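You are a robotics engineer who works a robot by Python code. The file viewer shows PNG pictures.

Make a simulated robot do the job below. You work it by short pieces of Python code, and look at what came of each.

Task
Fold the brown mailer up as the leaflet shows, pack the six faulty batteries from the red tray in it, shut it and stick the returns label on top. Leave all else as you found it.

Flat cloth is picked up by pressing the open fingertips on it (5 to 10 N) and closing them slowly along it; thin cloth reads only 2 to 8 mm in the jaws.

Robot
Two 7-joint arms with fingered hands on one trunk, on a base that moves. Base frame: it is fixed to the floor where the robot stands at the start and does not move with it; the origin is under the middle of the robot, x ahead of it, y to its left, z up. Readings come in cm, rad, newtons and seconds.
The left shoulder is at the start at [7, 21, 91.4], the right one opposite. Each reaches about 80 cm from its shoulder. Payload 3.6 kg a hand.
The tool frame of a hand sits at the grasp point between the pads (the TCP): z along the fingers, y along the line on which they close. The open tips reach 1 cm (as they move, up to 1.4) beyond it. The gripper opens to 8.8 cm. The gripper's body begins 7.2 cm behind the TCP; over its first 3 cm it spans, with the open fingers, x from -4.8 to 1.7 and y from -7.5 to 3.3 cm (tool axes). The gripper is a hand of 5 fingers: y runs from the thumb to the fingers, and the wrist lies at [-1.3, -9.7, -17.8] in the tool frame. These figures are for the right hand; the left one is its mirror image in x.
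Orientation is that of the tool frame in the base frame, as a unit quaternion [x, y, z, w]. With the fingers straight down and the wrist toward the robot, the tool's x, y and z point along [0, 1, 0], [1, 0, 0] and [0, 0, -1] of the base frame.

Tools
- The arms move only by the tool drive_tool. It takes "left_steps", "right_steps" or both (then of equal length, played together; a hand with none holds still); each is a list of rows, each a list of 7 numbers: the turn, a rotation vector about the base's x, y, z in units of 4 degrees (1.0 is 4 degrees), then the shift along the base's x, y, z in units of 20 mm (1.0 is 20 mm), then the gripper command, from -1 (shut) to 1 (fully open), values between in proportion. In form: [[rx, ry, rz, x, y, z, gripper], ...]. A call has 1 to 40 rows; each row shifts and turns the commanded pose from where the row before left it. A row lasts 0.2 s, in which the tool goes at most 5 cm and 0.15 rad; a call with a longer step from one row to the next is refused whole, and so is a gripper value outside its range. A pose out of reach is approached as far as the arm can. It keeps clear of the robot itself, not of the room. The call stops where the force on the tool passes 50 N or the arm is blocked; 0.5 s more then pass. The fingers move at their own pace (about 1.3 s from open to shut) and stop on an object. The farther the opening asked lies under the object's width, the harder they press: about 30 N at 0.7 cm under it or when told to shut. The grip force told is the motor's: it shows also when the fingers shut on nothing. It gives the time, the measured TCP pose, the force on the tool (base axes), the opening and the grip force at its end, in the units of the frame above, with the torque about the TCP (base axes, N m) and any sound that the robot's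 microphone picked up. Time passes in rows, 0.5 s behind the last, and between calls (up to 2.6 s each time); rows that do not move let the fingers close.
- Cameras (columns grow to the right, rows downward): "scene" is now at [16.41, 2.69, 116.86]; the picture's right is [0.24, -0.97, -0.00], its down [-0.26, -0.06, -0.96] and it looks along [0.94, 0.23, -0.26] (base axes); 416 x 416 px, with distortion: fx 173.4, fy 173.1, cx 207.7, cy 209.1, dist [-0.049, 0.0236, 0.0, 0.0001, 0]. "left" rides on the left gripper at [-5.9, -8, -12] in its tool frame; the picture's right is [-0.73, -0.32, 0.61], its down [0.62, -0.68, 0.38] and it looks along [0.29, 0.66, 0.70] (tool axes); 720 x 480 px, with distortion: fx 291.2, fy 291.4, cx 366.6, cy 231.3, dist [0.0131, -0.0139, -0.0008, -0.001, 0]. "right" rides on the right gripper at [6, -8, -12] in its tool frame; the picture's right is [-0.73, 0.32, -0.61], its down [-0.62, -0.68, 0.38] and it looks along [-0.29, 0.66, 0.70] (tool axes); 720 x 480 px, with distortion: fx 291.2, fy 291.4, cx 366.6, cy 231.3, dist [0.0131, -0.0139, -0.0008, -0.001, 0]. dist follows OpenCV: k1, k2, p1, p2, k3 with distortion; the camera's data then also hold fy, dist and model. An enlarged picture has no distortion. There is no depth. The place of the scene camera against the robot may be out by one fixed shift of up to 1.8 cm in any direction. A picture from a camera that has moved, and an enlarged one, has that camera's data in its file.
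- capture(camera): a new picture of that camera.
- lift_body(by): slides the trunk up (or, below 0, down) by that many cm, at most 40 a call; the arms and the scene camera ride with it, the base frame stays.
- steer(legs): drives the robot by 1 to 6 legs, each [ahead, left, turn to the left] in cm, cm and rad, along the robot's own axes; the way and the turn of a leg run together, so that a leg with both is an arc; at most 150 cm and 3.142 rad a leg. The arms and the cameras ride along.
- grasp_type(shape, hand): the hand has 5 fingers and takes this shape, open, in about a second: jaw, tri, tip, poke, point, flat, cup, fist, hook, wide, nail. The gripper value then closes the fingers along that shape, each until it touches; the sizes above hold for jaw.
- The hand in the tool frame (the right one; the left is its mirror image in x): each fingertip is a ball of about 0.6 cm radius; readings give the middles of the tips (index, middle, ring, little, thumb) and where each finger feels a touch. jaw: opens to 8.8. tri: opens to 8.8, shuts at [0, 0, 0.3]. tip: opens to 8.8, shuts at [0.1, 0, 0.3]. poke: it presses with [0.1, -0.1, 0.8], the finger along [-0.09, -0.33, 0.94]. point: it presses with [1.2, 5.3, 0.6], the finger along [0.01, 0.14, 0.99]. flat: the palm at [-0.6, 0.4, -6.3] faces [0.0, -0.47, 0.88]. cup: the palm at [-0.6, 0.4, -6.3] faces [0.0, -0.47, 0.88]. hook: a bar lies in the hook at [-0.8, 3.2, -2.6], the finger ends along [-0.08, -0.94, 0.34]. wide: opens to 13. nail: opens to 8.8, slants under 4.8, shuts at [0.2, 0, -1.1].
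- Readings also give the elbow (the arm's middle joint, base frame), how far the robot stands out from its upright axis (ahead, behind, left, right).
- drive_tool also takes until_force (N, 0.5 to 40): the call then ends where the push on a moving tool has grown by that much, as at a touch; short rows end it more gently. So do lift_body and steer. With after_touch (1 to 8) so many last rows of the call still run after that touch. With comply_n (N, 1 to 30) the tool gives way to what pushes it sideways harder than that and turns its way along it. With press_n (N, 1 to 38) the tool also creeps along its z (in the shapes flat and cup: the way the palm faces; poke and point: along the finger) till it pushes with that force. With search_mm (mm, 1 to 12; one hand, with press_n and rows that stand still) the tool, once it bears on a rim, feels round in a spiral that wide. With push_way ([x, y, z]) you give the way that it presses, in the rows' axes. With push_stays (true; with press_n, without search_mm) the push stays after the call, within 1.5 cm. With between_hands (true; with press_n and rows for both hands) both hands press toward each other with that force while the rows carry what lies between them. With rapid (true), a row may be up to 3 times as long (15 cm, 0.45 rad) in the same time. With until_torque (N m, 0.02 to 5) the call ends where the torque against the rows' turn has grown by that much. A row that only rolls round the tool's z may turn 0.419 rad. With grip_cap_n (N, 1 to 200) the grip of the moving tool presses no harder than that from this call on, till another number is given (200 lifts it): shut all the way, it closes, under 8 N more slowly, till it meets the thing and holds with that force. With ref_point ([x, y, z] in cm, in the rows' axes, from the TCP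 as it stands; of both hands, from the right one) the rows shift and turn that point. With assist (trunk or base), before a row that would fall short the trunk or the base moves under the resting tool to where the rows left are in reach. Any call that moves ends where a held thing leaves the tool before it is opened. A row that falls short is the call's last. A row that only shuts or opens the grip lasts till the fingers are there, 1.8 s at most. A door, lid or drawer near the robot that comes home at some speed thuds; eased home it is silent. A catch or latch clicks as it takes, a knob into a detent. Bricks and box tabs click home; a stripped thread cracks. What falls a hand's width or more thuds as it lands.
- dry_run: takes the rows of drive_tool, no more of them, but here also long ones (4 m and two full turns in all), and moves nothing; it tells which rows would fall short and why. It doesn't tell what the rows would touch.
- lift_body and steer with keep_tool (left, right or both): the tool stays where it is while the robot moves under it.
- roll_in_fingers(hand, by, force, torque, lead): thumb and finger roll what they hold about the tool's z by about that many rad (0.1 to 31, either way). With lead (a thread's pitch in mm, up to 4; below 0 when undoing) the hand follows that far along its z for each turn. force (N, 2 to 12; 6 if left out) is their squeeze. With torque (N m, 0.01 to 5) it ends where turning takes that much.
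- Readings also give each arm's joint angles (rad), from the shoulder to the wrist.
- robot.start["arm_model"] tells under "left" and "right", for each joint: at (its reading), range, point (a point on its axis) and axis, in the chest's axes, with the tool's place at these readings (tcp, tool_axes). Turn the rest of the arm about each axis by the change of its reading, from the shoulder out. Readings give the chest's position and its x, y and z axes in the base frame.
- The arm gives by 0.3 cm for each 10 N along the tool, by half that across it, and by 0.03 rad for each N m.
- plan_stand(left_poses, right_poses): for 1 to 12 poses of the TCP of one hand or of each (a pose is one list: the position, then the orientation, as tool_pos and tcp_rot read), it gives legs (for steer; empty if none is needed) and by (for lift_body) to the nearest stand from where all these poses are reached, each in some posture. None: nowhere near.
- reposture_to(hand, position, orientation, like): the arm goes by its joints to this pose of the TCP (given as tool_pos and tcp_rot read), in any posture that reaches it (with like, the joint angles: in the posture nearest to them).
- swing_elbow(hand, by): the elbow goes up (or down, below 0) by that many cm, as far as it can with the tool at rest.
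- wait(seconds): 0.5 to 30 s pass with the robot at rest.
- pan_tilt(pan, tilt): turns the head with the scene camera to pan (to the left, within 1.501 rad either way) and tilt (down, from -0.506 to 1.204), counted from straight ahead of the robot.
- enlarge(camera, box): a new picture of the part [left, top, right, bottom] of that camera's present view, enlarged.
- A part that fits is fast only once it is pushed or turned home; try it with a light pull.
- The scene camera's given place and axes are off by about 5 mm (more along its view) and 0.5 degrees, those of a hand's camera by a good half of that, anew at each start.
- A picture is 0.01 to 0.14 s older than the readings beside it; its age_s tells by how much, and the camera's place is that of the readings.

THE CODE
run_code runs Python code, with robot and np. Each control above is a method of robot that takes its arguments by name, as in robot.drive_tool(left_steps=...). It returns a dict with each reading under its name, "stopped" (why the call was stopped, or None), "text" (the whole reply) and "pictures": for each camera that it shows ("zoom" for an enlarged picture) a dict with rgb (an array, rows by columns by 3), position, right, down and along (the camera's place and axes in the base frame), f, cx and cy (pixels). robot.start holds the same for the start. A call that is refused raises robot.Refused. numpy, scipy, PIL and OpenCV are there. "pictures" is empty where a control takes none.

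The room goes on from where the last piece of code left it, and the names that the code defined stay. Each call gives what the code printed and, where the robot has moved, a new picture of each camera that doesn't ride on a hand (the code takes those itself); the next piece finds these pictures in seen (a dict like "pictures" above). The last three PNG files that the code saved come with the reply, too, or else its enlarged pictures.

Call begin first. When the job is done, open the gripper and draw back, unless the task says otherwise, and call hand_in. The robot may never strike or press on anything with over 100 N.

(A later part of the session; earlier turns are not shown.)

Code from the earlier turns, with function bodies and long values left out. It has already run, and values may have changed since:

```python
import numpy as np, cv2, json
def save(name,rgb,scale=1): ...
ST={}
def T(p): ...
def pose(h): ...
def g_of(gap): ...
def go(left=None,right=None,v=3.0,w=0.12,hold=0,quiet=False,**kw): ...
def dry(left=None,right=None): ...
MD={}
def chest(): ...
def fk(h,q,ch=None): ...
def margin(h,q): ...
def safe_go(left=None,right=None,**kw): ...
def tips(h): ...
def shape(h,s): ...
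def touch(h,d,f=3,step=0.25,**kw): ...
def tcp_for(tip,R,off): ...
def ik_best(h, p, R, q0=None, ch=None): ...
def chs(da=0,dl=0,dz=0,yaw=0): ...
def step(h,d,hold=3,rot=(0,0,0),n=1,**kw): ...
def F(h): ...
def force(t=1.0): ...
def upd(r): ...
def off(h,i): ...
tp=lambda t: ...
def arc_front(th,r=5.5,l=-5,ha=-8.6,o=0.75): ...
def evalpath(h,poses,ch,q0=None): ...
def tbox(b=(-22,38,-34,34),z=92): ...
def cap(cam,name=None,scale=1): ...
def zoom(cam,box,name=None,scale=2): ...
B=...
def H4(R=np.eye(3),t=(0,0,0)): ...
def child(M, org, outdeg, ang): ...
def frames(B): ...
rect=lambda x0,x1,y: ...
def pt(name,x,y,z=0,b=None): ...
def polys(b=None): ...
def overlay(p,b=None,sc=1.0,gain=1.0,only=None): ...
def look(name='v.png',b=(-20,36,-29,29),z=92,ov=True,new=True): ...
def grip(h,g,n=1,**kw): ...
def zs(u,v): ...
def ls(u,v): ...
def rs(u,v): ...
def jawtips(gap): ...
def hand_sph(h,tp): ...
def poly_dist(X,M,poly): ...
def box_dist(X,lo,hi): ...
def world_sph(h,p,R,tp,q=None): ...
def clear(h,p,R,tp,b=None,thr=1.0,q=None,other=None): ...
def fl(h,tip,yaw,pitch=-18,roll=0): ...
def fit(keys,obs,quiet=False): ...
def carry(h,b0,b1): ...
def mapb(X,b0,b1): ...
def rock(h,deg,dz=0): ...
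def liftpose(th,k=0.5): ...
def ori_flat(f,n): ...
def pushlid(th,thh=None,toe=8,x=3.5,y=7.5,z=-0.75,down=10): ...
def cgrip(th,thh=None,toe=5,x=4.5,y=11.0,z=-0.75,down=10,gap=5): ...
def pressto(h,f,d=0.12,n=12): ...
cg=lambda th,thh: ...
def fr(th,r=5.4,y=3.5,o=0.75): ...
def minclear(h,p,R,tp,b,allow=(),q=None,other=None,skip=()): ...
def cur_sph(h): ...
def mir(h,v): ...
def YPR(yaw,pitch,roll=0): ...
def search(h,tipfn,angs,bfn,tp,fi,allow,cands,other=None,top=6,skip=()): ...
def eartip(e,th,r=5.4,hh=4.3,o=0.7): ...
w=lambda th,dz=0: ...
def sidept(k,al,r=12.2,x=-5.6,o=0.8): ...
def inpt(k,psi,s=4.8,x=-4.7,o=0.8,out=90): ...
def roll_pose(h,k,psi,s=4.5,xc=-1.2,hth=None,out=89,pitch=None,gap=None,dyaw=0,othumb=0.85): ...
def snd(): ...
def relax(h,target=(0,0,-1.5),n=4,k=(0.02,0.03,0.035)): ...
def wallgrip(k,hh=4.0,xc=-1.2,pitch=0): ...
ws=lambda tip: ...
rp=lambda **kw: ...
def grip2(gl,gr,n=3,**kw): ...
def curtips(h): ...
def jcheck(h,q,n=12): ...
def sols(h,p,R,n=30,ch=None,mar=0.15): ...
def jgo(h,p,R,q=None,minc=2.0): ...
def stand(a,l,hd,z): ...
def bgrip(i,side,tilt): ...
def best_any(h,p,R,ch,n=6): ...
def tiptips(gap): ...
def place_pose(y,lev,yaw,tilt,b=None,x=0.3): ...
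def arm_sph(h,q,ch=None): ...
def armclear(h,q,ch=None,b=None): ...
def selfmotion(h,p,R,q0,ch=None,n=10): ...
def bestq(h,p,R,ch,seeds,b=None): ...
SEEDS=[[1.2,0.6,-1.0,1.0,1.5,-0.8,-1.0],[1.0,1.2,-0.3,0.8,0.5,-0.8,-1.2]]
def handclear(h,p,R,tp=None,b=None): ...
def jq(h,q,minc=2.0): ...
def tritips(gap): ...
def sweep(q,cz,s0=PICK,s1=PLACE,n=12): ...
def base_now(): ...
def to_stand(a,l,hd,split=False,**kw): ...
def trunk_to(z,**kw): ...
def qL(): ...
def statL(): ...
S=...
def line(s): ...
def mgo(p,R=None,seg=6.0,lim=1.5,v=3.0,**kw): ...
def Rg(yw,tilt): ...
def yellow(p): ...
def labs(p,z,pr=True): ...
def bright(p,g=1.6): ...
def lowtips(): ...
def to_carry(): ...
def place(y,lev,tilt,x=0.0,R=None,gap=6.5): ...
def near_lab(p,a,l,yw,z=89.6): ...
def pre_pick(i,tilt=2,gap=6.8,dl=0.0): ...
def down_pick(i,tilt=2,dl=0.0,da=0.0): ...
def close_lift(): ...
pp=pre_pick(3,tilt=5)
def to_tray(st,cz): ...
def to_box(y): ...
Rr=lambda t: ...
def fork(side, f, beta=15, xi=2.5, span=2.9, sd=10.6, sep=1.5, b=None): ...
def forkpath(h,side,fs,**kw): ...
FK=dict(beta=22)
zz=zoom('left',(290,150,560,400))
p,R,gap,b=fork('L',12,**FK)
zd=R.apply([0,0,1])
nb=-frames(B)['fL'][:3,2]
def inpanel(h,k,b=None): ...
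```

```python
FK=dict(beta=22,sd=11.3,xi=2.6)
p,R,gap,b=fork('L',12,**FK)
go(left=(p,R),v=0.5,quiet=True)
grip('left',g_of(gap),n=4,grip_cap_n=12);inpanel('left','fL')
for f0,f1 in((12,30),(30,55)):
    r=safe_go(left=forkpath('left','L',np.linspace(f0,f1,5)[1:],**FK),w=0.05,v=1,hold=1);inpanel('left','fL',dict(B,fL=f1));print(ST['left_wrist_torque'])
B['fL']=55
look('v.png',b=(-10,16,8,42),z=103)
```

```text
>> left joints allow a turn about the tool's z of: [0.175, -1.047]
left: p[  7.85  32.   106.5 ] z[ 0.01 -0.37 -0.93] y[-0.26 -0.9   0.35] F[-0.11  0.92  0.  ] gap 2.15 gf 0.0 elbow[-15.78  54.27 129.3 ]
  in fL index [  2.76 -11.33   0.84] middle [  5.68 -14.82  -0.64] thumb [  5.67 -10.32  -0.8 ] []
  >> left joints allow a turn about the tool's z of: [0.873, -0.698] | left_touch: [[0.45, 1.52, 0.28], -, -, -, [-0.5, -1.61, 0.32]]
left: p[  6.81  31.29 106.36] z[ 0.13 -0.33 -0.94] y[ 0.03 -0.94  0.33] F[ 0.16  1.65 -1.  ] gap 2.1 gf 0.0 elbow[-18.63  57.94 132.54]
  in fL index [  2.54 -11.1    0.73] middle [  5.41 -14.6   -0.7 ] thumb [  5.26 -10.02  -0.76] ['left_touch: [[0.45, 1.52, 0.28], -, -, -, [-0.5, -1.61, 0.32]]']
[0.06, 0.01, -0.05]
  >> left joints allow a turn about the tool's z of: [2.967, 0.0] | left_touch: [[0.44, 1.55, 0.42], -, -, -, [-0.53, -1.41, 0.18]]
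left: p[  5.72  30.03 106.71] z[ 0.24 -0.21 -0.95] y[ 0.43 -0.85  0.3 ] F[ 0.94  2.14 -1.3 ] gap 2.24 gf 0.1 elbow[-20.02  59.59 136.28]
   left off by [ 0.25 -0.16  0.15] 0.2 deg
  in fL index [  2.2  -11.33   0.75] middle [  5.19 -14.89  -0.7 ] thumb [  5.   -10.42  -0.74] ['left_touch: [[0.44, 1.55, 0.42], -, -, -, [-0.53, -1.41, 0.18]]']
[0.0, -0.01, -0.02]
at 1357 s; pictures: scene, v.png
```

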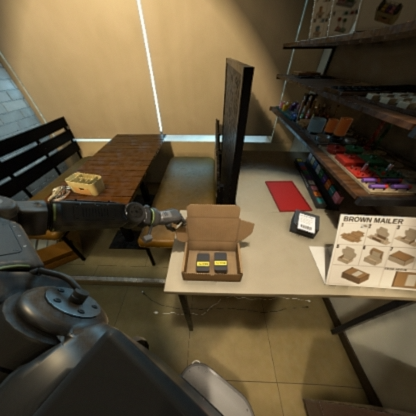

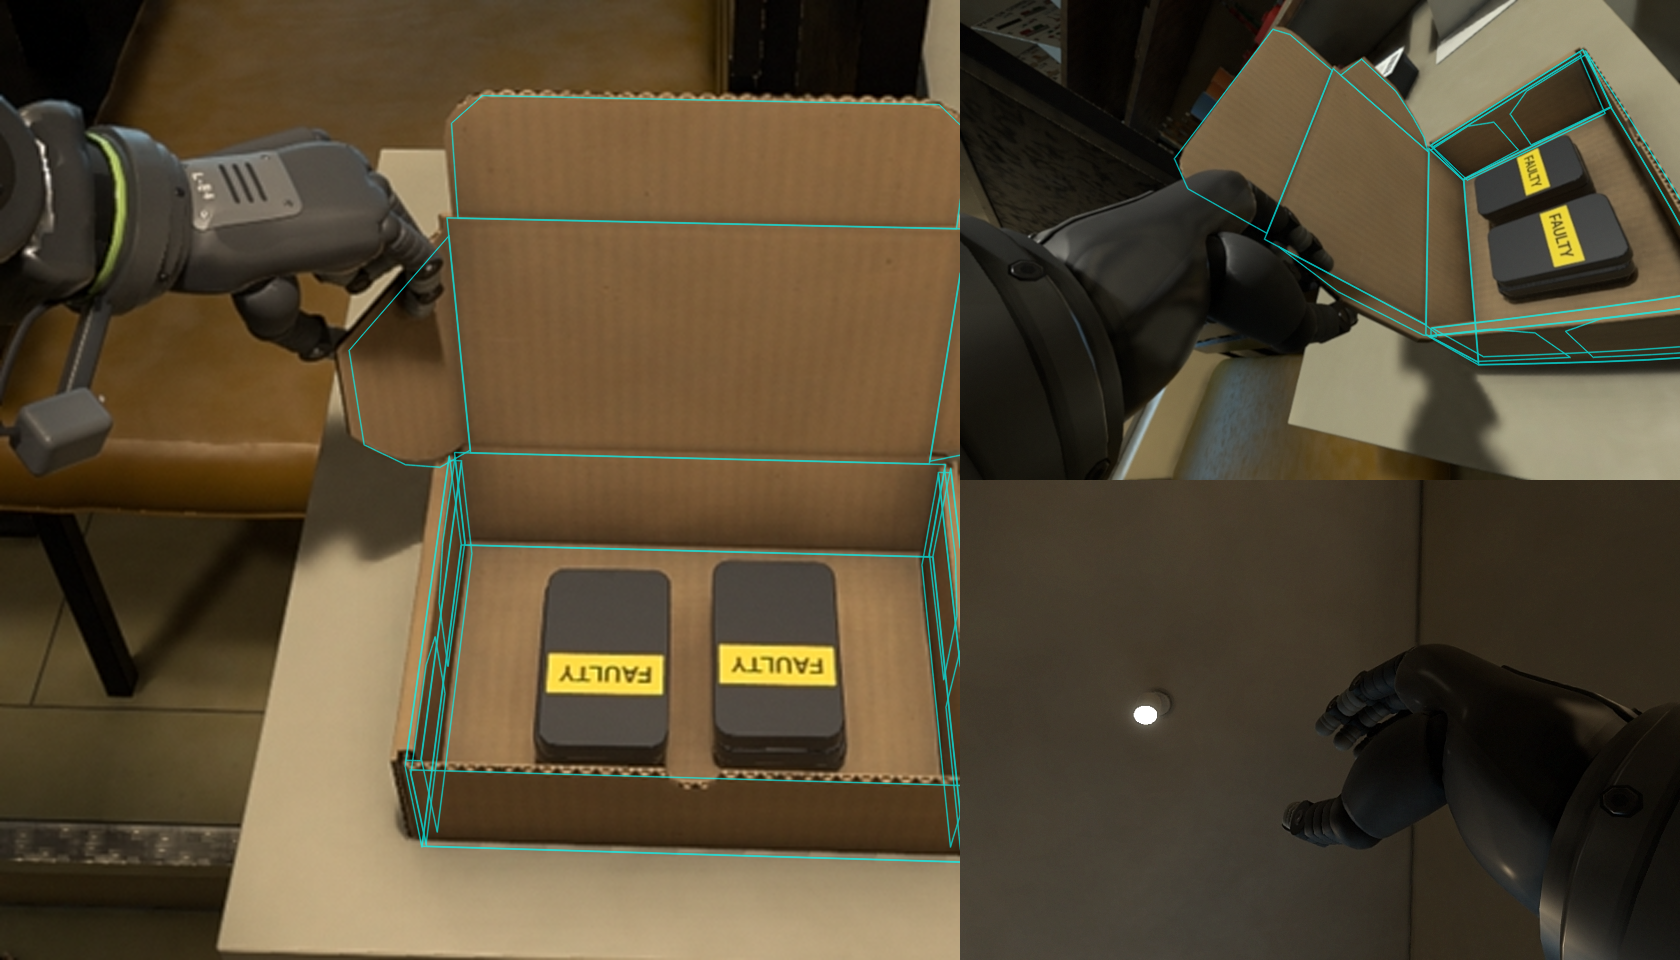

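```python
FK['xi']=2.9
for f0,f1 in((55,80),(80,104)):
    r=safe_go(left=forkpath('left','L',np.linspace(f0,f1,5)[1:],**FK),w=0.05,v=1,hold=3);inpanel('left','fL',dict(B,fL=f1));print(ST['left_wrist_torque']);statL()
B['fL']=100
look('v.png',b=(-10,16,8,42),z=103)
```

```text
>> left joints allow a turn about the tool's z of: [0.524, -1.396] | left_touch: [[0.43, 1.36, 0.35], -, -, -, [-0.55, -1.25, 0.19]]
left: p[  4.27  28.9  106.67] z[ 0.3  -0.06 -0.95] y[ 0.75 -0.6   0.28] F[-0.46  1.    1.1 ] gap 2.23 gf 0.1 elbow[-28.65  57.18 119.62]
   left off by [-0.24  0.27  0.05] 0.3 deg
  in fL index [  3.19 -11.24   0.53] middle [  6.06 -14.76  -0.92] thumb [  5.97 -10.27  -0.88] ['left_touch: [[0.43, 1.36, 0.35], -, -, -, [-0.55, -1.25, 0.19]]']
[0.01, 0.01, 0.01]
  q [-0.35  0.91  0.15  2.12  0.53 -0.79  0.3 ] margin 0.4 elbow [-28.65  57.18 119.62] arm (14.2, 'fL0') hand (1.04, 'fL/thumb')
  >> left joints allow a turn about the tool's z of: [3.84, -0.873] | left_touch: [-, -, -, -, [-0.46, -1.4, 0.32]]
left: p[  4.59  26.68 106.5 ] z[ 0.3   0.09 -0.95] y[ 0.93 -0.25  0.27] F[0.58 1.37 0.6 ] gap 2.08 gf 0.1 elbow[-28.97  49.03 112.54]
  in fL index [  2.91 -11.1    0.91] middle [  5.79 -14.6   -0.55] thumb [  5.7  -10.1   -0.64] ['left_touch: [-, -, -, -, [-0.46, -1.4, 0.32]]']
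[0.02, 0.01, -0.02]
  q [-0.11  0.59 -0.01  2.17 -0.   -1.25  0.56] margin 0.16 elbow [-28.97  49.03 112.54] arm (14.9, 'fL0') hand (1.03, 'tuck/f1')
at 1366 s; pictures: scene, v.png
```

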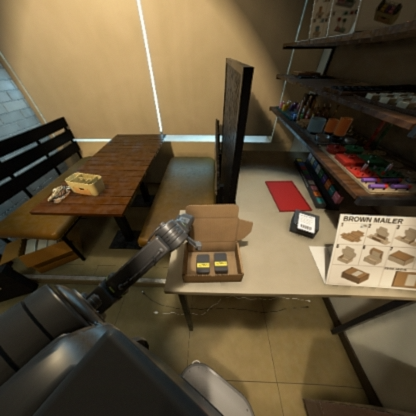

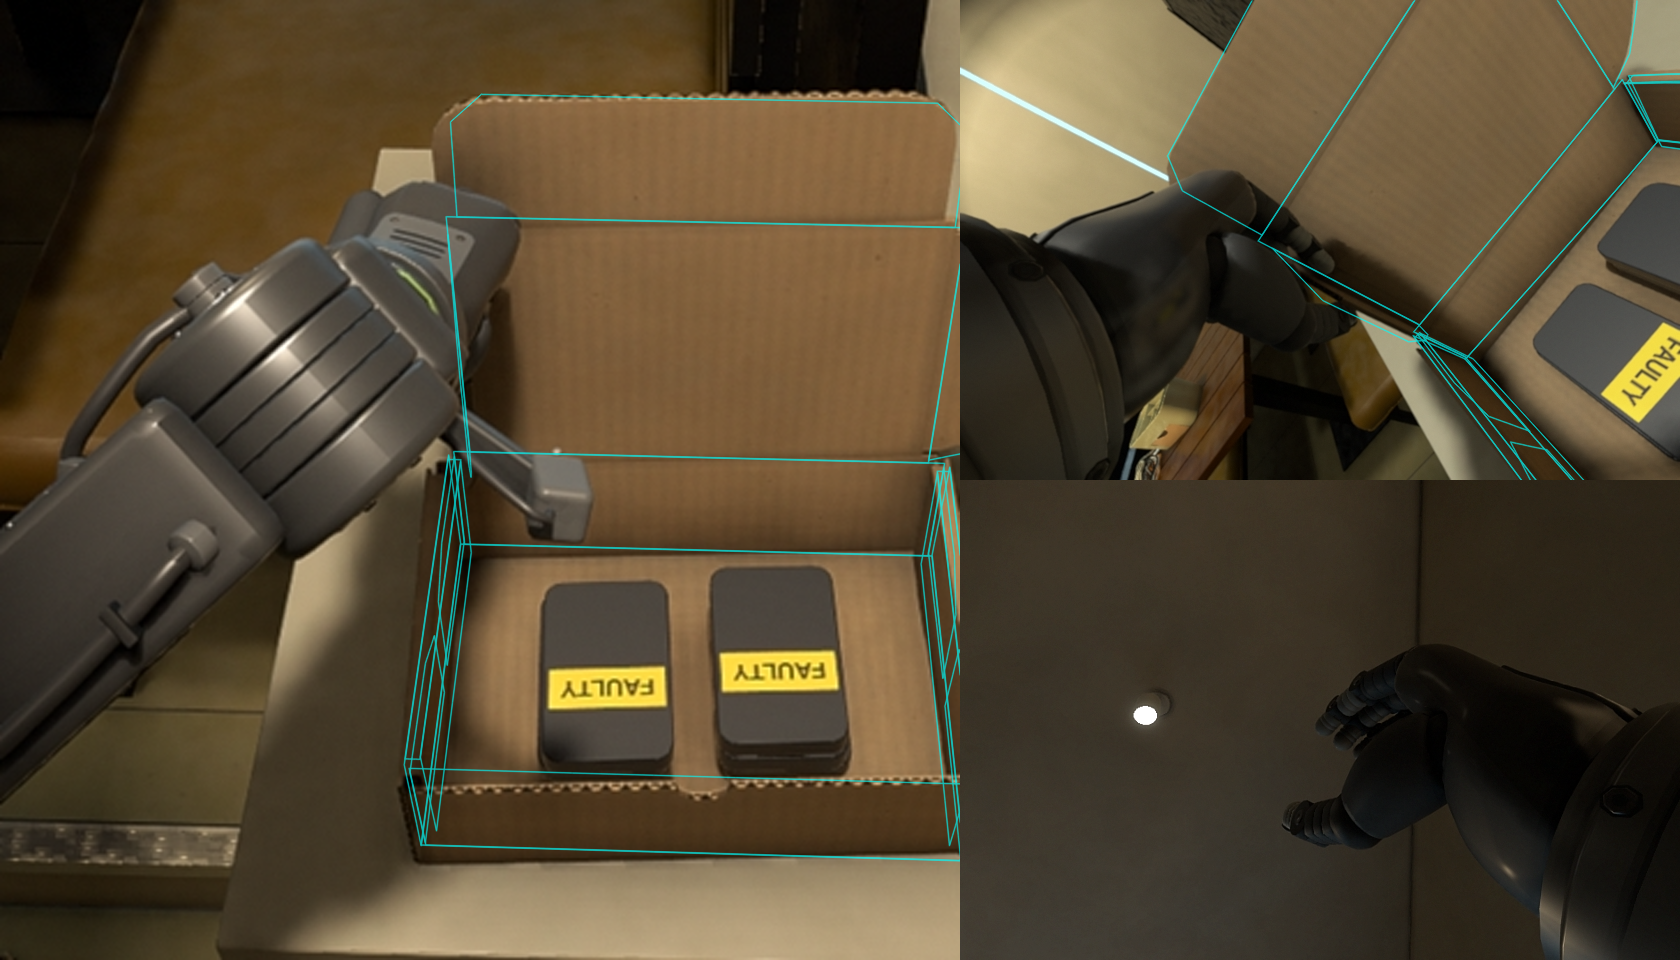

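```python
r=safe_go(left=forkpath('left','L',[98,92,86],**FK),w=0.05,v=1,hold=1);inpanel('left','fL',dict(B,fL=86))
p0,R0=pose('left');zd=R0.apply([0,0,1])
go(left=(p0-zd*4+[0,0.5,0],R0),v=0.8,quiet=True);mgo(p0-zd*9+[-3,4,0],R0)
look('v.png',b=(-10,16,2,36),z=101)
```

```text
>> left joints allow a turn about the tool's z of: [4.189, -1.222] | left_touch: [-, -, -, -, [-0.48, -1.31, 0.19]]
left: p[  4.55  28.14 106.66] z[ 0.31 -0.03 -0.95] y[ 0.81 -0.52  0.28] F[-0.42  0.59  0.3 ] gap 2.21 gf 0.2 elbow[-28.86  55.1  117.38]
  in fL index [  2.81 -11.25   0.8 ] middle [  5.67 -14.76  -0.68] thumb [  5.6  -10.26  -0.76] ['left_touch: [-, -, -, -, [-0.48, -1.31, 0.19]]']
at [ -1.04  32.34 115.17] F [-0.07  0.5   0.5 ] gap 2.22 q [-0.59  0.85  0.57  2.46  0.63 -1.08  0.35] elbow [-33.09  59.6  120.81] least arm (22.2, 'tuck0')
at 1373 s; pictures: scene, v.png
```

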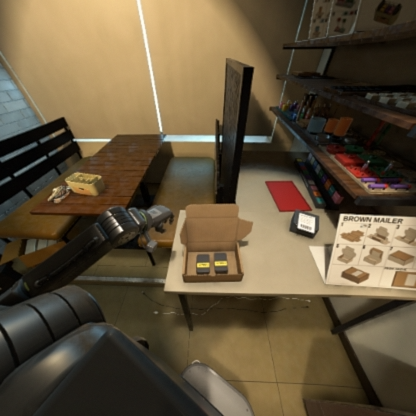

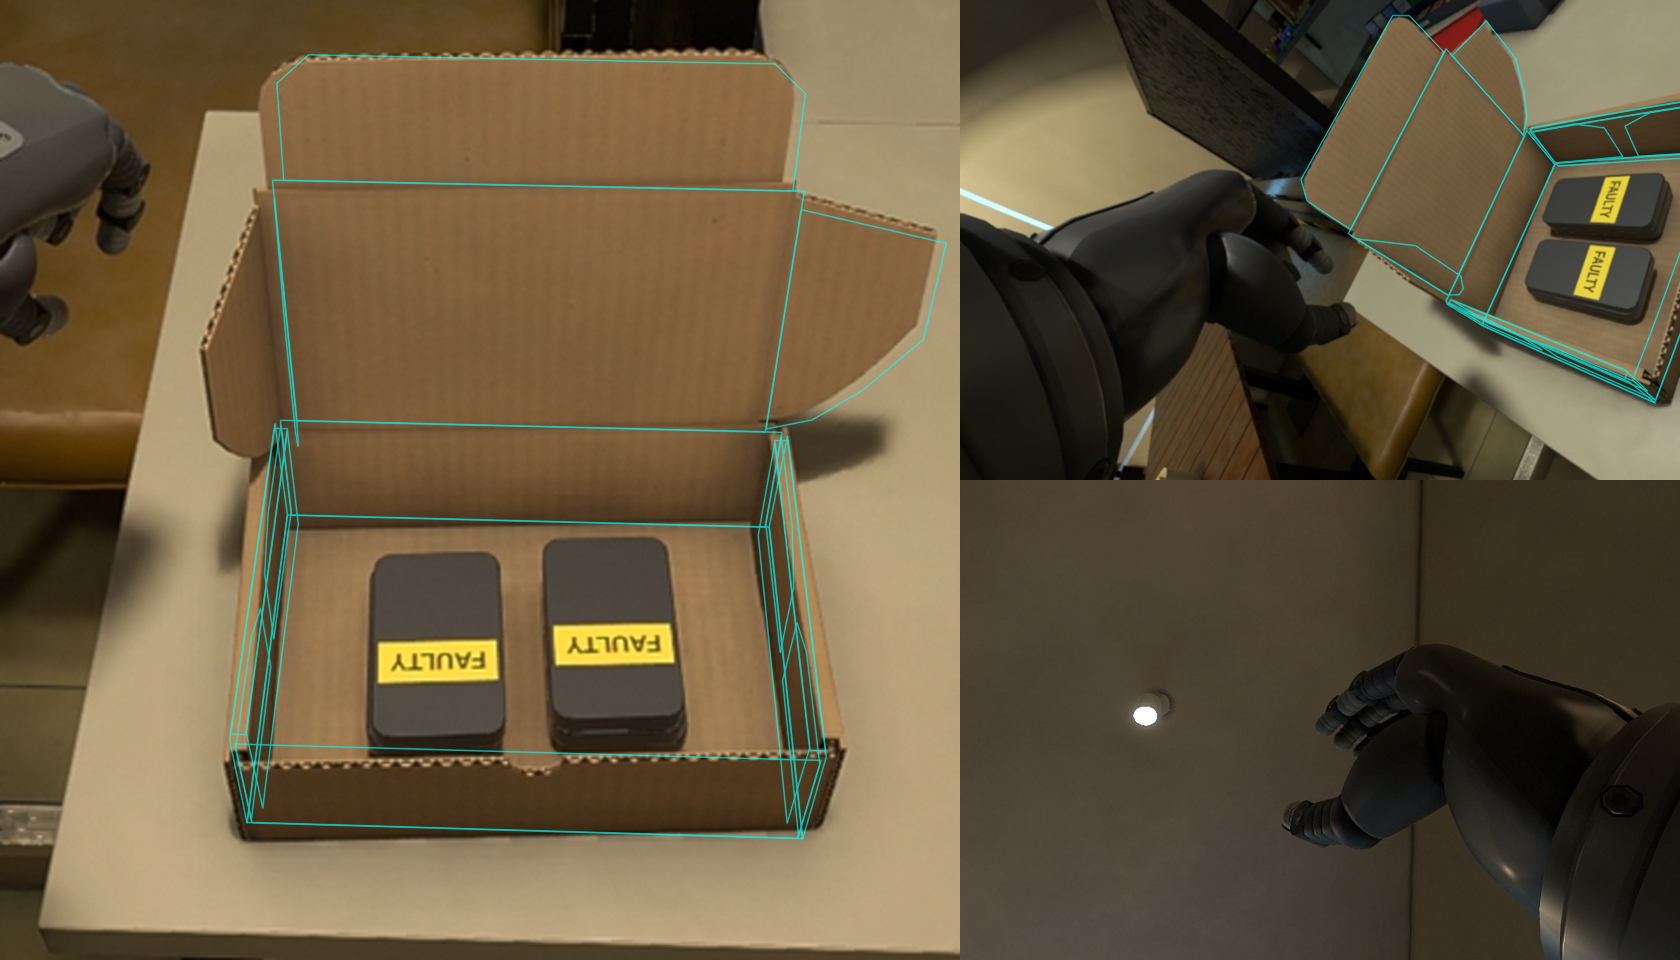

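```python
B['fL']=66
fit(['a','l','yaw','lid','fL'],[(('front',7.15,-11.6),zs(232,765)),(('front',7.15,11.6),zs(841,752)),(('front',0,-11.6),zs(246,839)),(('front',0,11.6),zs(821,827)),
 (('lid',14.7,10.65),zs(257,190)),(('lid',14.7,-10.65),zs(796,184)),(('fL',6.1,-12),zs(204,349)),(('fR',6.1,12),zs(935,233)),(('fL',6.1,-6.3),zs(215,440))])
# mirror of the left posture for the right arm
qRt=np.array([0.68,1.44,-0.89,1.32,2.56,-1.23,-1.78])
for h in('left','right'): print(h,MD[h]['at'])
p,R,gap,b=fork('R',0,**FK);zd=R.apply([0,0,1])
for st in[(-54,15,30,138),(-54,10,35,138),(-56,6,40,138),(-56,0,45,138),(-60,8,30,138)]:
    out=[]
    for f in(0,30,55,80,104):
        p,R,gap,b=fork('R',f,**FK);r=bestq('right',p,R,stand(*st),SEEDS+[[0.7,1.4,-0.9,1.3,-2.0,-1.2,2.0],[0.7,1.4,-0.9,1.3,1.0,1.2,-1.0]],b);out.append((r[1],r[3]))
    print(st);[print('    ',o) for o in out]
```

```text
{'a': -0.08, 'l': 17.19, 'yaw': 2.47, 'lid': -1.47, 'fL': 70.75} res [ 2.5 -0.9 -2.4 -0.   3.8  0.8 -4.3  1.4  1.8  0.9 -1.1  0.4 -0.8 -1.2 -0.4 -0.5  0.8  1.4]
left [ 2.41  0.65 -1.85  1.53  1.73 -1.41  0.85]
right [ 2.56  0.64 -2.    1.39 -1.26  1.41 -2.48]
(-54, 15, 30, 138)
     (None, None)
     (0.49, array([ 0.15,  1.27, -0.4 ,  1.43,  2.34, -0.93, -1.6 ]))
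     (0.69, array([-0.37,  1.14,  0.15,  1.82,  1.63, -0.58, -0.78]))
     (0.43, array([-0.32,  0.89,  0.15,  2.08,  0.62, -0.79,  0.19]))
     (0.3, array([ 1.6 ,  1.28, -2.24,  2.16,  0.13, -1.11,  1.71]))
(-54, 10, 35, 138)
     (0.04, array([ 1.46,  1.09, -2.23,  0.9 , -0.04,  1.38,  0.86]))
     (0.57, array([-0.09,  1.26, -0.15,  1.53,  2.26, -0.84, -1.49]))
     (0.61, array([ 0.03,  1.6 , -0.65,  1.9 ,  2.19, -0.04, -0.97]))
     (0.38, array([-0.32,  0.85,  0.15,  2.13,  0.48, -0.86,  0.31]))
     (0.2, array([ 0.05, -0.16,  0.41,  2.17, -0.16, -1.21, -0.24]))
(-56, 6, 40, 138)
     (0.04, array([ 1.47,  1.1 , -2.28,  0.84,  0.03,  1.37,  0.86]))
     (0.59, array([-0.15,  1.23, -0.06,  1.51,  2.22, -0.82, -1.44]))
     (0.64, array([ 0.5 ,  1.59, -1.1 ,  1.87,  1.13, -0.03,  0.13]))
     (0.42, array([-0.29,  0.82,  0.17,  2.09,  0.44, -0.9 ,  0.34]))
     (0.22, array([ 0.12, -0.18,  0.46,  2.11, -0.23, -1.2 , -0.22]))
(-56, 0, 45, 138)
     (0.16, array([ 1.53,  1.15, -2.32,  0.95,  0.06,  1.25,  0.89]))
     (0.68, array([-0.22,  1.21,  0.02,  1.57,  2.12, -0.73, -1.31]))
     (0.6, array([ 0.51,  1.58, -1.11,  1.92,  0.19, -0.14,  1.12]))
     (0.42, array([ 0.24,  1.43, -0.76,  2.1 ,  0.13, -0.81,  1.31]))
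     (0.21, array([ 0.14, -0.19,  0.42,  2.08, -0.36, -1.19, -0.1 ]))
(-60, 8, 30, 138)
     (None, None)
     (0.61, array([ 1.38,  1.13, -1.93,  1.15, -0.18,  0.8 ,  1.26]))
     (0.91, array([ 0.9 ,  1.29, -1.31,  1.6 ,  1.91, -0.29, -0.76]))
     (0.67, array([ 0.53,  1.18, -0.86,  1.84,  0.45, -0.65,  0.76]))
     (0.36, array([ 1.59,  1.  , -2.17,  1.87,  0.3 , -1.05,  1.71]))
at 1373 s; pictures: none, as the robot has not moved
```

```python
def FKR(f): return dict(beta=np.interp(f,[0,70],[12,22]),sd=np.interp(f,[0,70],[11.3,11.3]),xi=np.interp(f,[0,70],[2.2,2.8]),span=np.interp(f,[0,70],[3.3,2.9]))
for f in(0,20,45,70,104):
    p,R,gap,b=fork('R',f,**FKR(f));print(f,round(gap,2),clear('right',p,R,tiptips(gap),b,thr=0.8))
res=[]
for a in(-56,-50,-45):
  for l in(2,8,14):
    for hd in(25,40,55):
        st=(a,l,hd,138);ch=stand(*st);q=None;ms=[]
        p,R,gap,b=fork('R',0,**FKR(0));r=bestq('right',p,R,ch,[[0.7,1.4,-0.9,1.3,2.5,-1.2,-1.8],[1.2,1.4,-1.6,1.3,0,1.2,0.8]],b)
        if r[3] is None: continue
        ms,q=evalpath('right',[fork('R',f,**FKR(f))[:2] for f in(0,25,50,75,102)],ch,r[3])
        res.append((min(ms),st,ms,r[3]))
res.sort(key=lambda x:-x[0])
for r in res[:8]: print(r)
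```

```text
0 2.47 lid/f1:0.5 lid/f2:0.5 tuck/f1:0.7 tuck/f2:0.6 fR/f0:0.1 fR/thumb:-0.0
20 2.37 lid/f1:0.8 lid/f2:0.7 fR/f0:0.1 fR/thumb:-0.0
45 2.24 fR/f0:0.1 fR/thumb:-0.0
70 2.11 fR/f0:0.1 fR/thumb:-0.0
104 2.11 fR/f0:0.1 fR/thumb:-0.0
(0.2, (-56, 2, 40, 138), [0.23, 0.74, 0.31, 0.47, 0.2], array([ 1.55,  1.05, -2.24,  0.97, -0.19,  1.19,  1.14]))
(0.2, (-56, 2, 55, 138), [0.24, 0.76, 0.62, 0.37, 0.2], array([ 1.62,  1.5 , -2.25,  1.14, -0.31,  1.17,  1.14]))
(0.18, (-50, 2, 25, 138), [0.36, 0.81, 0.44, 0.43, 0.18], array([ 1.51,  0.81, -2.07,  1.12, -0.36,  1.06,  1.29]))
(0.15, (-56, 8, 40, 138), [0.15, 0.64, 0.72, 0.45, 0.17], array([ 1.63,  1.12, -2.41,  0.95, -0.11,  1.26,  1.02]))
(0.09, (-50, 8, 25, 138), [0.3, 0.75, 0.09, 0.38, 0.21], array([ 1.59,  0.9 , -2.23,  1.15, -0.26,  1.12,  1.16]))
(0.09, (-50, 8, 40, 138), [0.33, 0.8, 0.48, 0.25, 0.09], array([ 1.65,  1.37, -2.24,  1.36, -0.41,  1.08,  1.2 ]))
(0.04, (-56, 14, 40, 138), [0.04, 0.52, 0.77, 0.47, 0.34], array([ 1.63,  1.19, -2.47,  0.88, -0.08,  1.38,  0.92]))
(0.03, (-56, 2, 25, 138), [0.03, 0.68, 0.43, 0.65, 0.28], array([ 1.43,  0.52, -2.24,  0.49, -0.07,  1.39,  1.13]))
at 1373 s; pictures: none, as the robot has not moved
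```

```python
mgo([-12,38,118],YPR(-30,-20))
to_stand(*base_now()[:2],32);to_stand(-54,3,32)
upd(robot.pan_tilt(pan=-0.35,tilt=0.75))
shape('right','tip');grip('right',g_of(5.2),grip_cap_n=200)
p,R,gap,b=fork('R',0,**FKR(0));zd=R.apply([0,0,1])
pp=p-zd*10
S=selfmotion('right',pp,R,[1.5,0.9,-2.1,1.1,-0.3,1.1,1.2]);S.sort(key=lambda q:-margin('right',q))
for q in S[:4]: print(np.round(q,2),round(margin('right',q),2),jcheck('right',q,24))
qq=S[0]
for t in np.linspace(0,1,7):
    q=np.array(ST['right_joint angles'])*(1-t)+qq*t;print(np.round(fk('right',q)[0],1),np.round(fk('right',q)[2][3],1))
```

```text
NOT MOVED: left hand would fall short: row 1 (row 1: joint 4 at its end (1 is at the shoulder); short by 2.1 cm and 0.017 rad; the last pose is in reach with the trunk moved by -20.0 cm; with assist the robot looks for a place from which the rows are in reach)
left fingertips at the last pose, as now bent (base frame): [[56.4, 6.5, 116.4], [53.8, 4.8, 119.9], [52.5, 5.5, 120.6], [51.8, 6.0, 121.2], [53.9, 4.5, 115.5]]
Traceback (most recent call last):
  File "code153", line 1, in <module>
    mgo([-12,38,118],YPR(-30,-20))
    ~~~^^^^^^^^^^^^^^^^^^^^^^^^^^^
  File "code119", line 7, in mgo
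    r=safe_go(left=(p0+(p-p0)*k/n,sl(k/n)),quiet=True,v=v,**kw)
  File "code19", line 9, in safe_go
    print('NOT MOVED:',r['text']);raise RuntimeError('dry run fails')
                                  ^^^^^^^^^^^^^^^^^^^^^^^^^^^^^^^^^^^
RuntimeError: dry run fails
at 1373 s; pictures: scene
```

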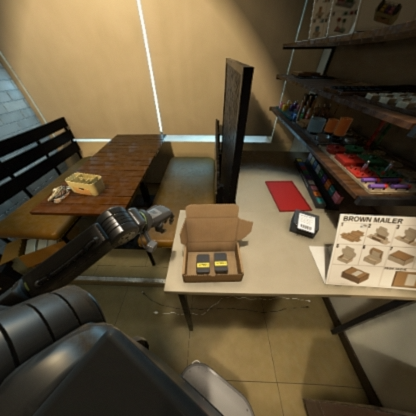

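```python
to_stand(*base_now()[:2],32);to_stand(-54,3,32)
upd(robot.pan_tilt(pan=-0.35,tilt=0.75))
shape('right','tip');grip('right',g_of(5.2),grip_cap_n=200)
p,R,gap,b=fork('R',0,**FKR(0));zd=R.apply([0,0,1])
pp=p-zd*10
S=selfmotion('right',pp,R,[1.5,0.9,-2.1,1.1,-0.3,1.1,1.2]);S.sort(key=lambda q:-margin('right',q))
for q in S[:4]: print(np.round(q,2),round(margin('right',q),2),jcheck('right',q,24))
qq=S[0]
for t in np.linspace(0,1,7):
    q=np.array(ST['right_joint angles'])*(1-t)+qq*t;print(np.round(fk('right',q)[0],1),np.round(fk('right',q)[2][3],1))
```

```text
base [-53.93  19.73  30.8 ] chest [-54.09  19.96 138.11] stopped None
base [-54.37   2.99  31.94] chest [-54.03   3.15 138.13] stopped None
  >> right joints allow a turn about the tool's z of: [1.047, -5.061]
right: p[-14.05   1.97 176.12] z[-0.16  0.63  0.76] y[ 0.21 -0.73  0.65] F[ 0.42 -0.28  0.3 ] gap 5.31 gf 0.0 elbow[-10.08  -0.89 127.11]
[ 1.83  1.   -2.3   1.08 -0.27  1.28  1.3 ] 0.14 (1.89, 'tuck/thumb')
[ 1.75  1.03 -2.14  1.08 -0.37  1.29  1.35] 0.12 (2.33, 'tuck/thumb')
[ 1.9   0.96 -2.46  1.08 -0.15  1.26  1.24] 0.1 (1.38, 'tuck/thumb')
[ 1.66  1.05 -1.98  1.08 -0.47  1.32  1.41] 0.1 (2.68, 'tuck/f0')
[-14.3   1.7 176.3] [-10.2  -0.6 127.4]
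[-18.9  15.4 175.5] [ -8.3  -2.9 131. ]
[-19.7  27.5 167.3] [ -7.1  -5.7 134.2]
[-14.8  34.  153.9] [ -6.5  -9.  136.8]
[ -5.4  31.9 138.7] [ -6.5 -12.9 138.9]
[  4.5  20.1 125.3] [ -7.2 -17.2 140.4]
[  9.9   1.  116.3] [ -8.6 -21.8 141.1]
at 1383 s; pictures: scene
```

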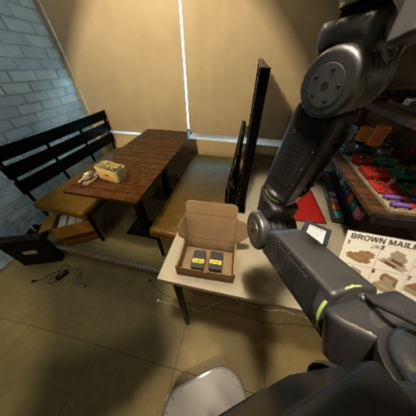

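```python
def stat(h):
    q=np.array(ST[h+'_joint angles']);print('  ',h,'q',q,'margin',round(margin(h,q),2),'elbow',T(ST[h+'_elbow']),'arm',armclear(h,q),'hand',minclear(h,*pose(h),curtips(h),B,skip=('desk','base','table')))
q1=np.array([1.3,0.6,-0.8,1.7,0.0,0.0,1.25]);q2=np.array([1.55,1.05,-1.9,1.25,-0.3,0.8,1.3])
for q in(q1,q2): print(fk('right',q)[0],fk('right',q)[2][3])
jq('right',q1,4);print(jcheck('right',q2,20));jq('right',q2,4);stat('right')
print(dry(right=[(pp,R),(p,R)]+[fork('R',f,**FKR(f))[:2] for f in range(10,105,10)])['text'])
```

```text
[ -2.51  31.63 159.02] [ -6.84 -10.13 133.12]
[ 12.49   9.66 115.09] [ -8.86 -22.79 136.95]
jgo [ 1.3   0.6  -0.8   1.7   0.    0.    1.25] clear (9, '')
right: p[ -2.58  31.67 159.  ] z[ 0.14  0.99 -0.01] y[-0.11  0.02  0.99] F[ 0.57 -0.12  0.1 ] gap 5.32 gf 0.0 elbow[ -6.54 -10.42 132.87]
   q [1.297, 0.602, -0.792, 1.712, 0.209, -0.002, 1.04]
(1.3, 'tuck/f0')
jgo [ 1.55  1.05 -1.9   1.25 -0.3   0.8   1.3 ] clear (1.3, 'tuck/f0')
Traceback (most recent call last):
  File "code155", line 5, in <module>
    jq('right',q1,4);print(jcheck('right',q2,20));jq('right',q2,4);stat('right')
                                                  ~~^^^^^^^^^^^^^^
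  File "code113", line 3, in jq
    p,R,_,_=fk(h,q);return jgo(h,p,Rot.from_matrix(R),np.array(q),minc)
                           ~~~^^^^^^^^^^^^^^^^^^^^^^^^^^^^^^^^^^^^^^^^^
  File "code100", line 14, in jgo
    if c[0]<minc: raise RuntimeError('clearance')
                  ^^^^^^^^^^^^^^^^^^^^^^^^^^^^^^^
RuntimeError: clearance
at 1384 s; pictures: scene
```

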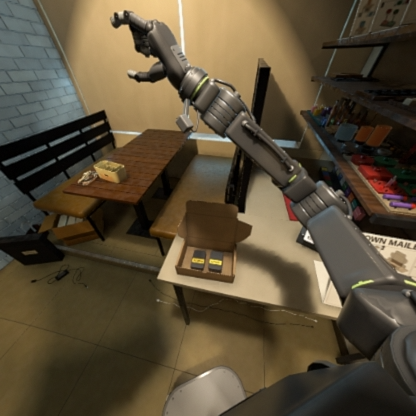

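```python
pm=pp+np.array([-3,-5,8]);Rm=fork('R',15,**FKR(15))[1]
S=selfmotion('right',pm,Rm,[1.5,0.9,-2.1,1.1,-0.3,1.1,1.2]);S.sort(key=lambda q:-margin('right',q))
for q in S[:4]: print(np.round(q,2),round(margin('right',q),2),jcheck('right',q,24))
jgo('right',pm,Rm,S[0],4);stat('right')
print(dry(right=[(pp,R),(p,R)]+[fork('R',f,**FKR(f))[:2] for f in range(10,105,10)])['text'])
```

```text
[ 2.14  1.38 -2.21  1.48 -0.61  1.18  1.77] 0.23 (9, '')
[ 2.    1.4  -2.04  1.48 -0.65  1.2   1.79] 0.21 (9, '')
[ 1.86  1.41 -1.88  1.48 -0.69  1.22  1.82] 0.2 (9, '')
[ 2.26  1.36 -2.37  1.48 -0.56  1.16  1.74] 0.19 (9, '')
jgo [ 2.14  1.38 -2.21  1.48 -0.61  1.18  1.77] clear (9, '')
right: p[  6.97  -4.13 124.42] z[-0.02  0.24 -0.97] y[-0.2   0.95  0.24] F[-0.12 -0.26 -0.1 ] gap 5.32 gf 0.1 elbow[-15.09 -32.3  140.37]
   q [1.993, 1.407, -2.025, 1.497, -0.661, 1.199, 1.803]
   right q [ 1.99  1.41 -2.02  1.5  -0.66  1.2   1.8 ] margin 0.21 elbow [-15.09 -32.3  140.37] arm (10.5, 'shelf3') hand (9, '')
every row is in reach
right fingertips at the last pose, as now bent (base frame): [[83.4, 8.7, 107.1], [83.5, 4.1, 110.2], [84.8, 3.7, 111.0], [85.6, 3.4, 111.7], [83.6, 2.4, 105.3]]
every row is in reach
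right fingertips at the last pose, as now bent (base frame): [[83.4, 8.7, 107.1], [83.5, 4.1, 110.2], [84.8, 3.7, 111.0], [85.6, 3.4, 111.7], [83.6, 2.4, 105.3]]
at 1387 s; pictures: scene
```

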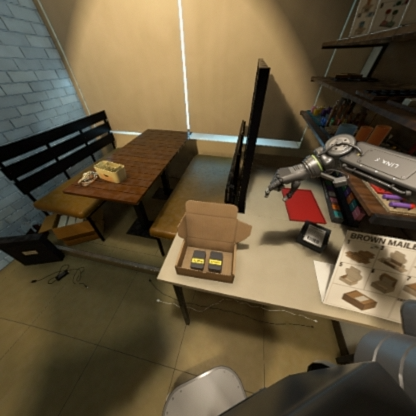

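```python
safe_go(right=[(pp,R),(p-zd*7,R)],v=2);stat('right')
zz=zoom('right',(160,150,430,400));save('z.png',overlay(bright(zz,1.4),sc=2.0,only=['lid','tuck','fR','back','r2R','sR']))
look('v.png',b=(-10,16,-4,32),z=101)
```

```text
>> right joints allow a turn about the tool's z of: [1.047, -0.175]
right: p[  9.62   1.93 113.35] z[-0.07  0.21 -0.98] y[-0.44  0.87  0.22] F[-0.23  0.66 -0.3 ] gap 5.32 gf 0.1 elbow[ -8.38 -22.53 138.12]
   right off by [-0.06  0.31 -0.03] 0.4 deg
   right q [ 1.64  1.03 -2.05  1.09 -0.42  1.24  1.34] margin 0.17 elbow [ -8.38 -22.53 138.12] arm (14.8, 'shelf5') hand (2.29, 'tuck/f0')
at 1389 s; pictures: scene, z.png, v.png
```

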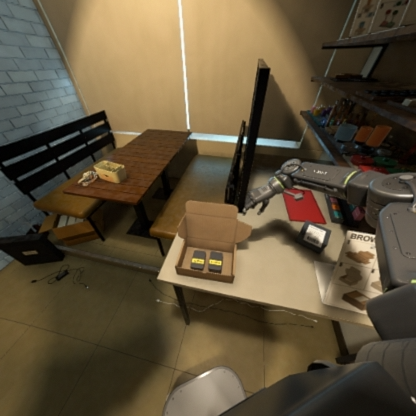

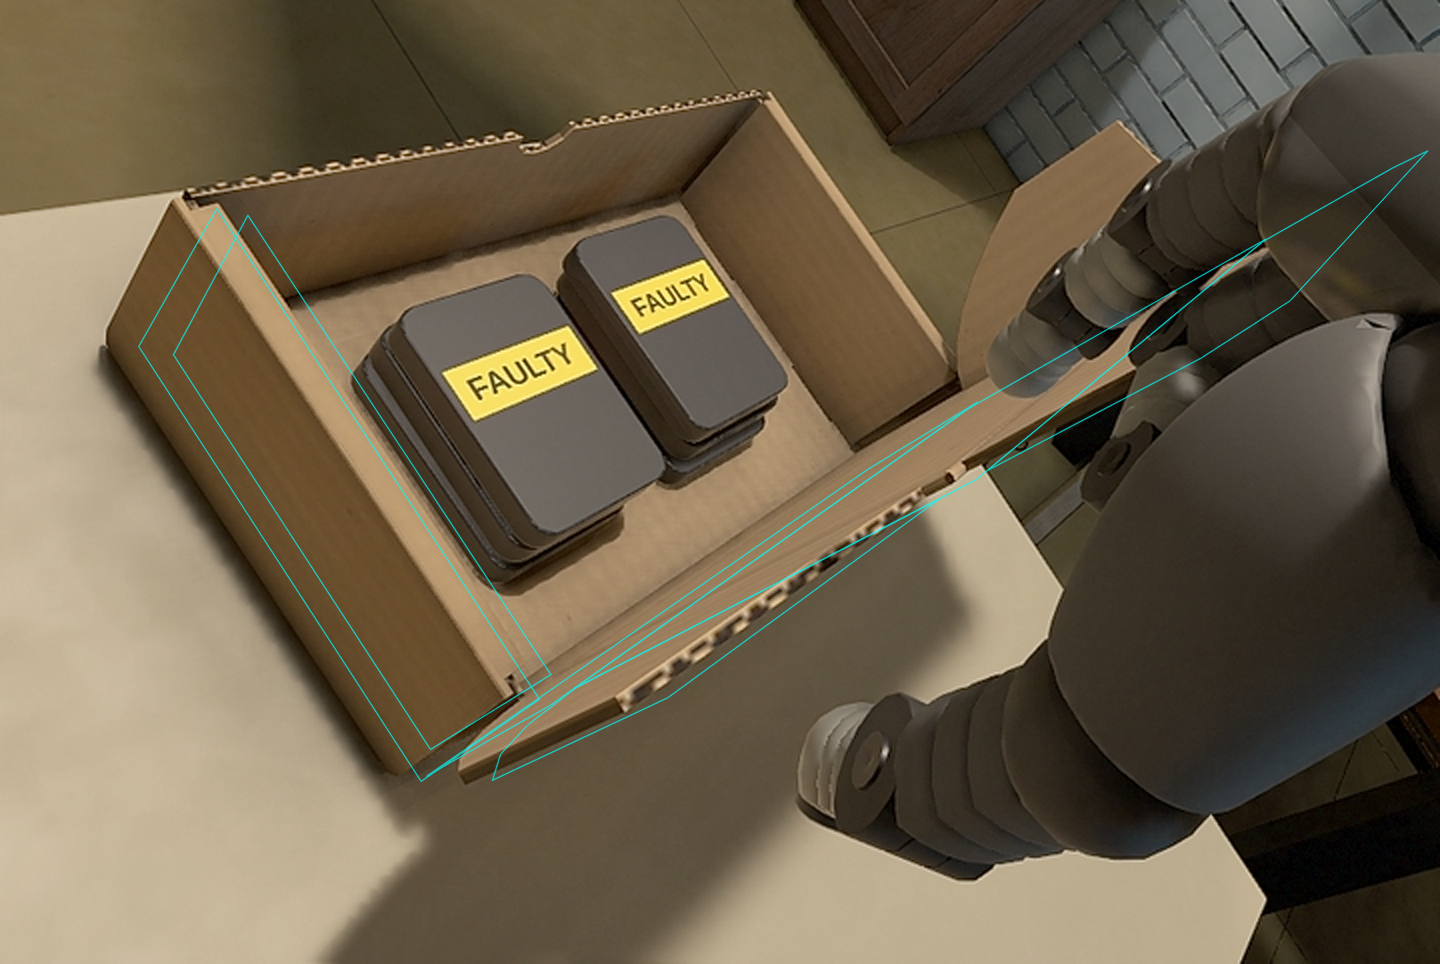

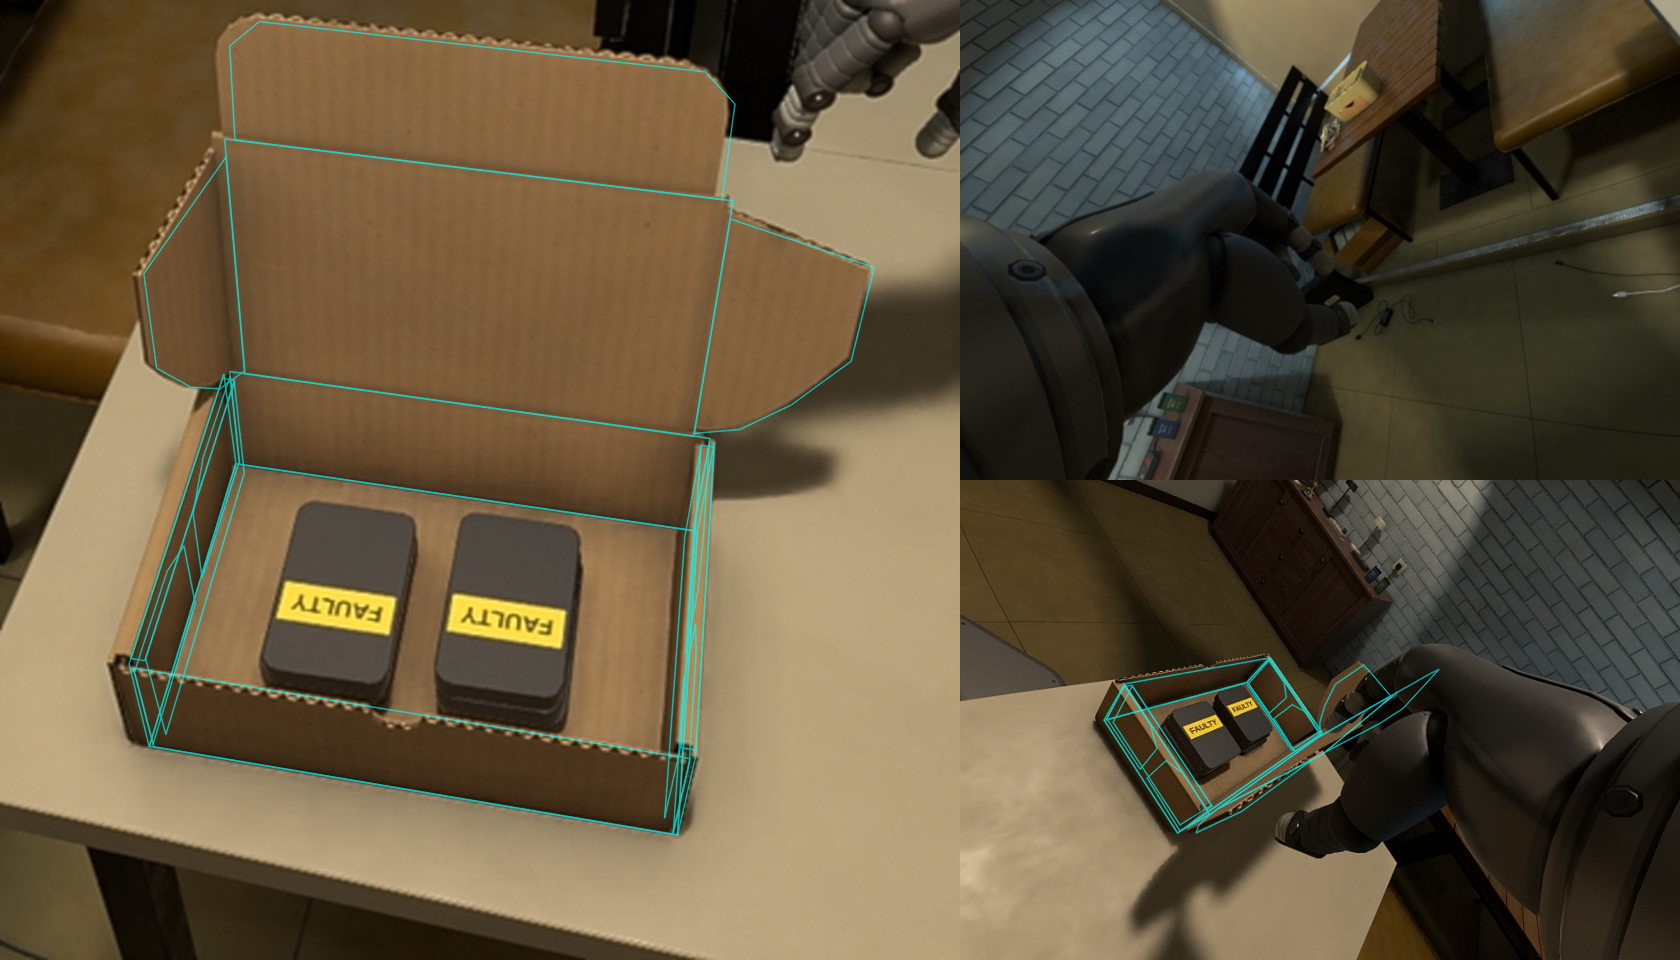

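```python
B0=dict(B);B.update(l=16.95,lid=-0.9)
p,R,gap,b=fork('R',0,**FKR(0));zd=R.apply([0,0,1])
safe_go(right=(p-zd*4.5,R),v=1.5,quiet=True)
r=go(right=(p,R),v=0.6,until_force=2.5);inpanel('right','fR')
assert not r['stopped']
grip('right',g_of(2.3),n=4,grip_cap_n=12);inpanel('right','fR')
def forkR(fs): return [(*fork('R',f,**FKR(f))[:2],g_of(2.3)) for f in fs]
for f0,f1 in((0,25),(25,50)):
    r=safe_go(right=forkR(np.linspace(f0,f1,6)[1:]),w=0.03,v=1,hold=1);inpanel('right','fR',dict(B,fR=f1));stat('right')
B['fR']=48
look('v.png',b=(-10,16,-4,32),z=101)
```

```text
>> right joints allow a turn about the tool's z of: [1.047, -0.349]
right: p[  8.88   2.91 106.38] z[-0.06  0.2  -0.98] y[-0.44  0.88  0.2 ] F[-0.07  0.5   0.3 ] gap 5.32 gf 0.1 elbow[ -8.13 -20.79 135.35]
  in fR index [ 0.83 11.33  1.46] middle [ 4.5  14.88 -0.59] thumb [ 6.61 10.21 -1.26] []
  >> right joints allow a turn about the tool's z of: [1.047, -0.349]
right: p[  8.88   2.89 106.38] z[-0.06  0.2  -0.98] y[-0.44  0.88  0.2 ] F[0.31 0.32 0.  ] gap 2.27 gf 0.1 elbow[ -8.13 -20.79 135.35]
  in fR index [ 2.12 11.05  0.81] middle [ 4.56 14.95 -0.63] thumb [ 5.38 10.33 -0.56] []
  >> right joints allow a turn about the tool's z of: [0.524, -1.396] | right_touch: [[-0.35, 1.46, 0.33], -, -, -, [0.21, -1.6, 0.07]]
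right: p[  7.34   2.86 106.76] z[ 0.05  0.25 -0.97] y[-0.05  0.97  0.24] F[ 0.63  0.33 -0.4 ] gap 2.23 gf 0.9 elbow[-10.94 -26.86 136.95]
  in fR index [ 2.82 11.37  0.69] middle [ 5.27 15.37 -0.78] thumb [ 5.41 10.75 -1.1 ] ['right_touch: [[-0.35, 1.46, 0.33], -, -, -, [0.21, -1.6, 0.07]]']
   right q [ 1.57  1.2  -2.12  1.48 -0.37  0.62  1.48] margin 0.45 elbow [-10.94 -26.86 136.95] arm (13.5, 'leaflet2') hand (0.61, 'fR/thumb')
  >> right joints allow a turn about the tool's z of: [2.443, -5.061] | right_touch: [[-0.28, 1.48, 0.34], -, -, -, [0.19, -1.88, -0.07]]
right: p[  5.88   3.62 106.47] z[ 0.19  0.22 -0.96] y[0.34 0.9  0.27] F[ 0.31 -1.48  1.7 ] gap 2.23 gf 0.4 elbow[-12.12 -29.08 138.91]
  in fR index [ 2.83 11.06  0.54] middle [ 5.64 14.77 -1.01] thumb [ 5.69 10.23 -1.34] ['right_touch: [[-0.28, 1.48, 0.34], -, -, -, [0.19, -1.88, -0.07]]']
   right q [ 1.83  1.25 -2.47  1.83 -0.47 -0.02  1.83] margin 0.09 elbow [-12.12 -29.08 138.91] arm (14.9, 'shelf8') hand (1.29, 'lid/f2')
at 1402 s; pictures: scene, v.png
```

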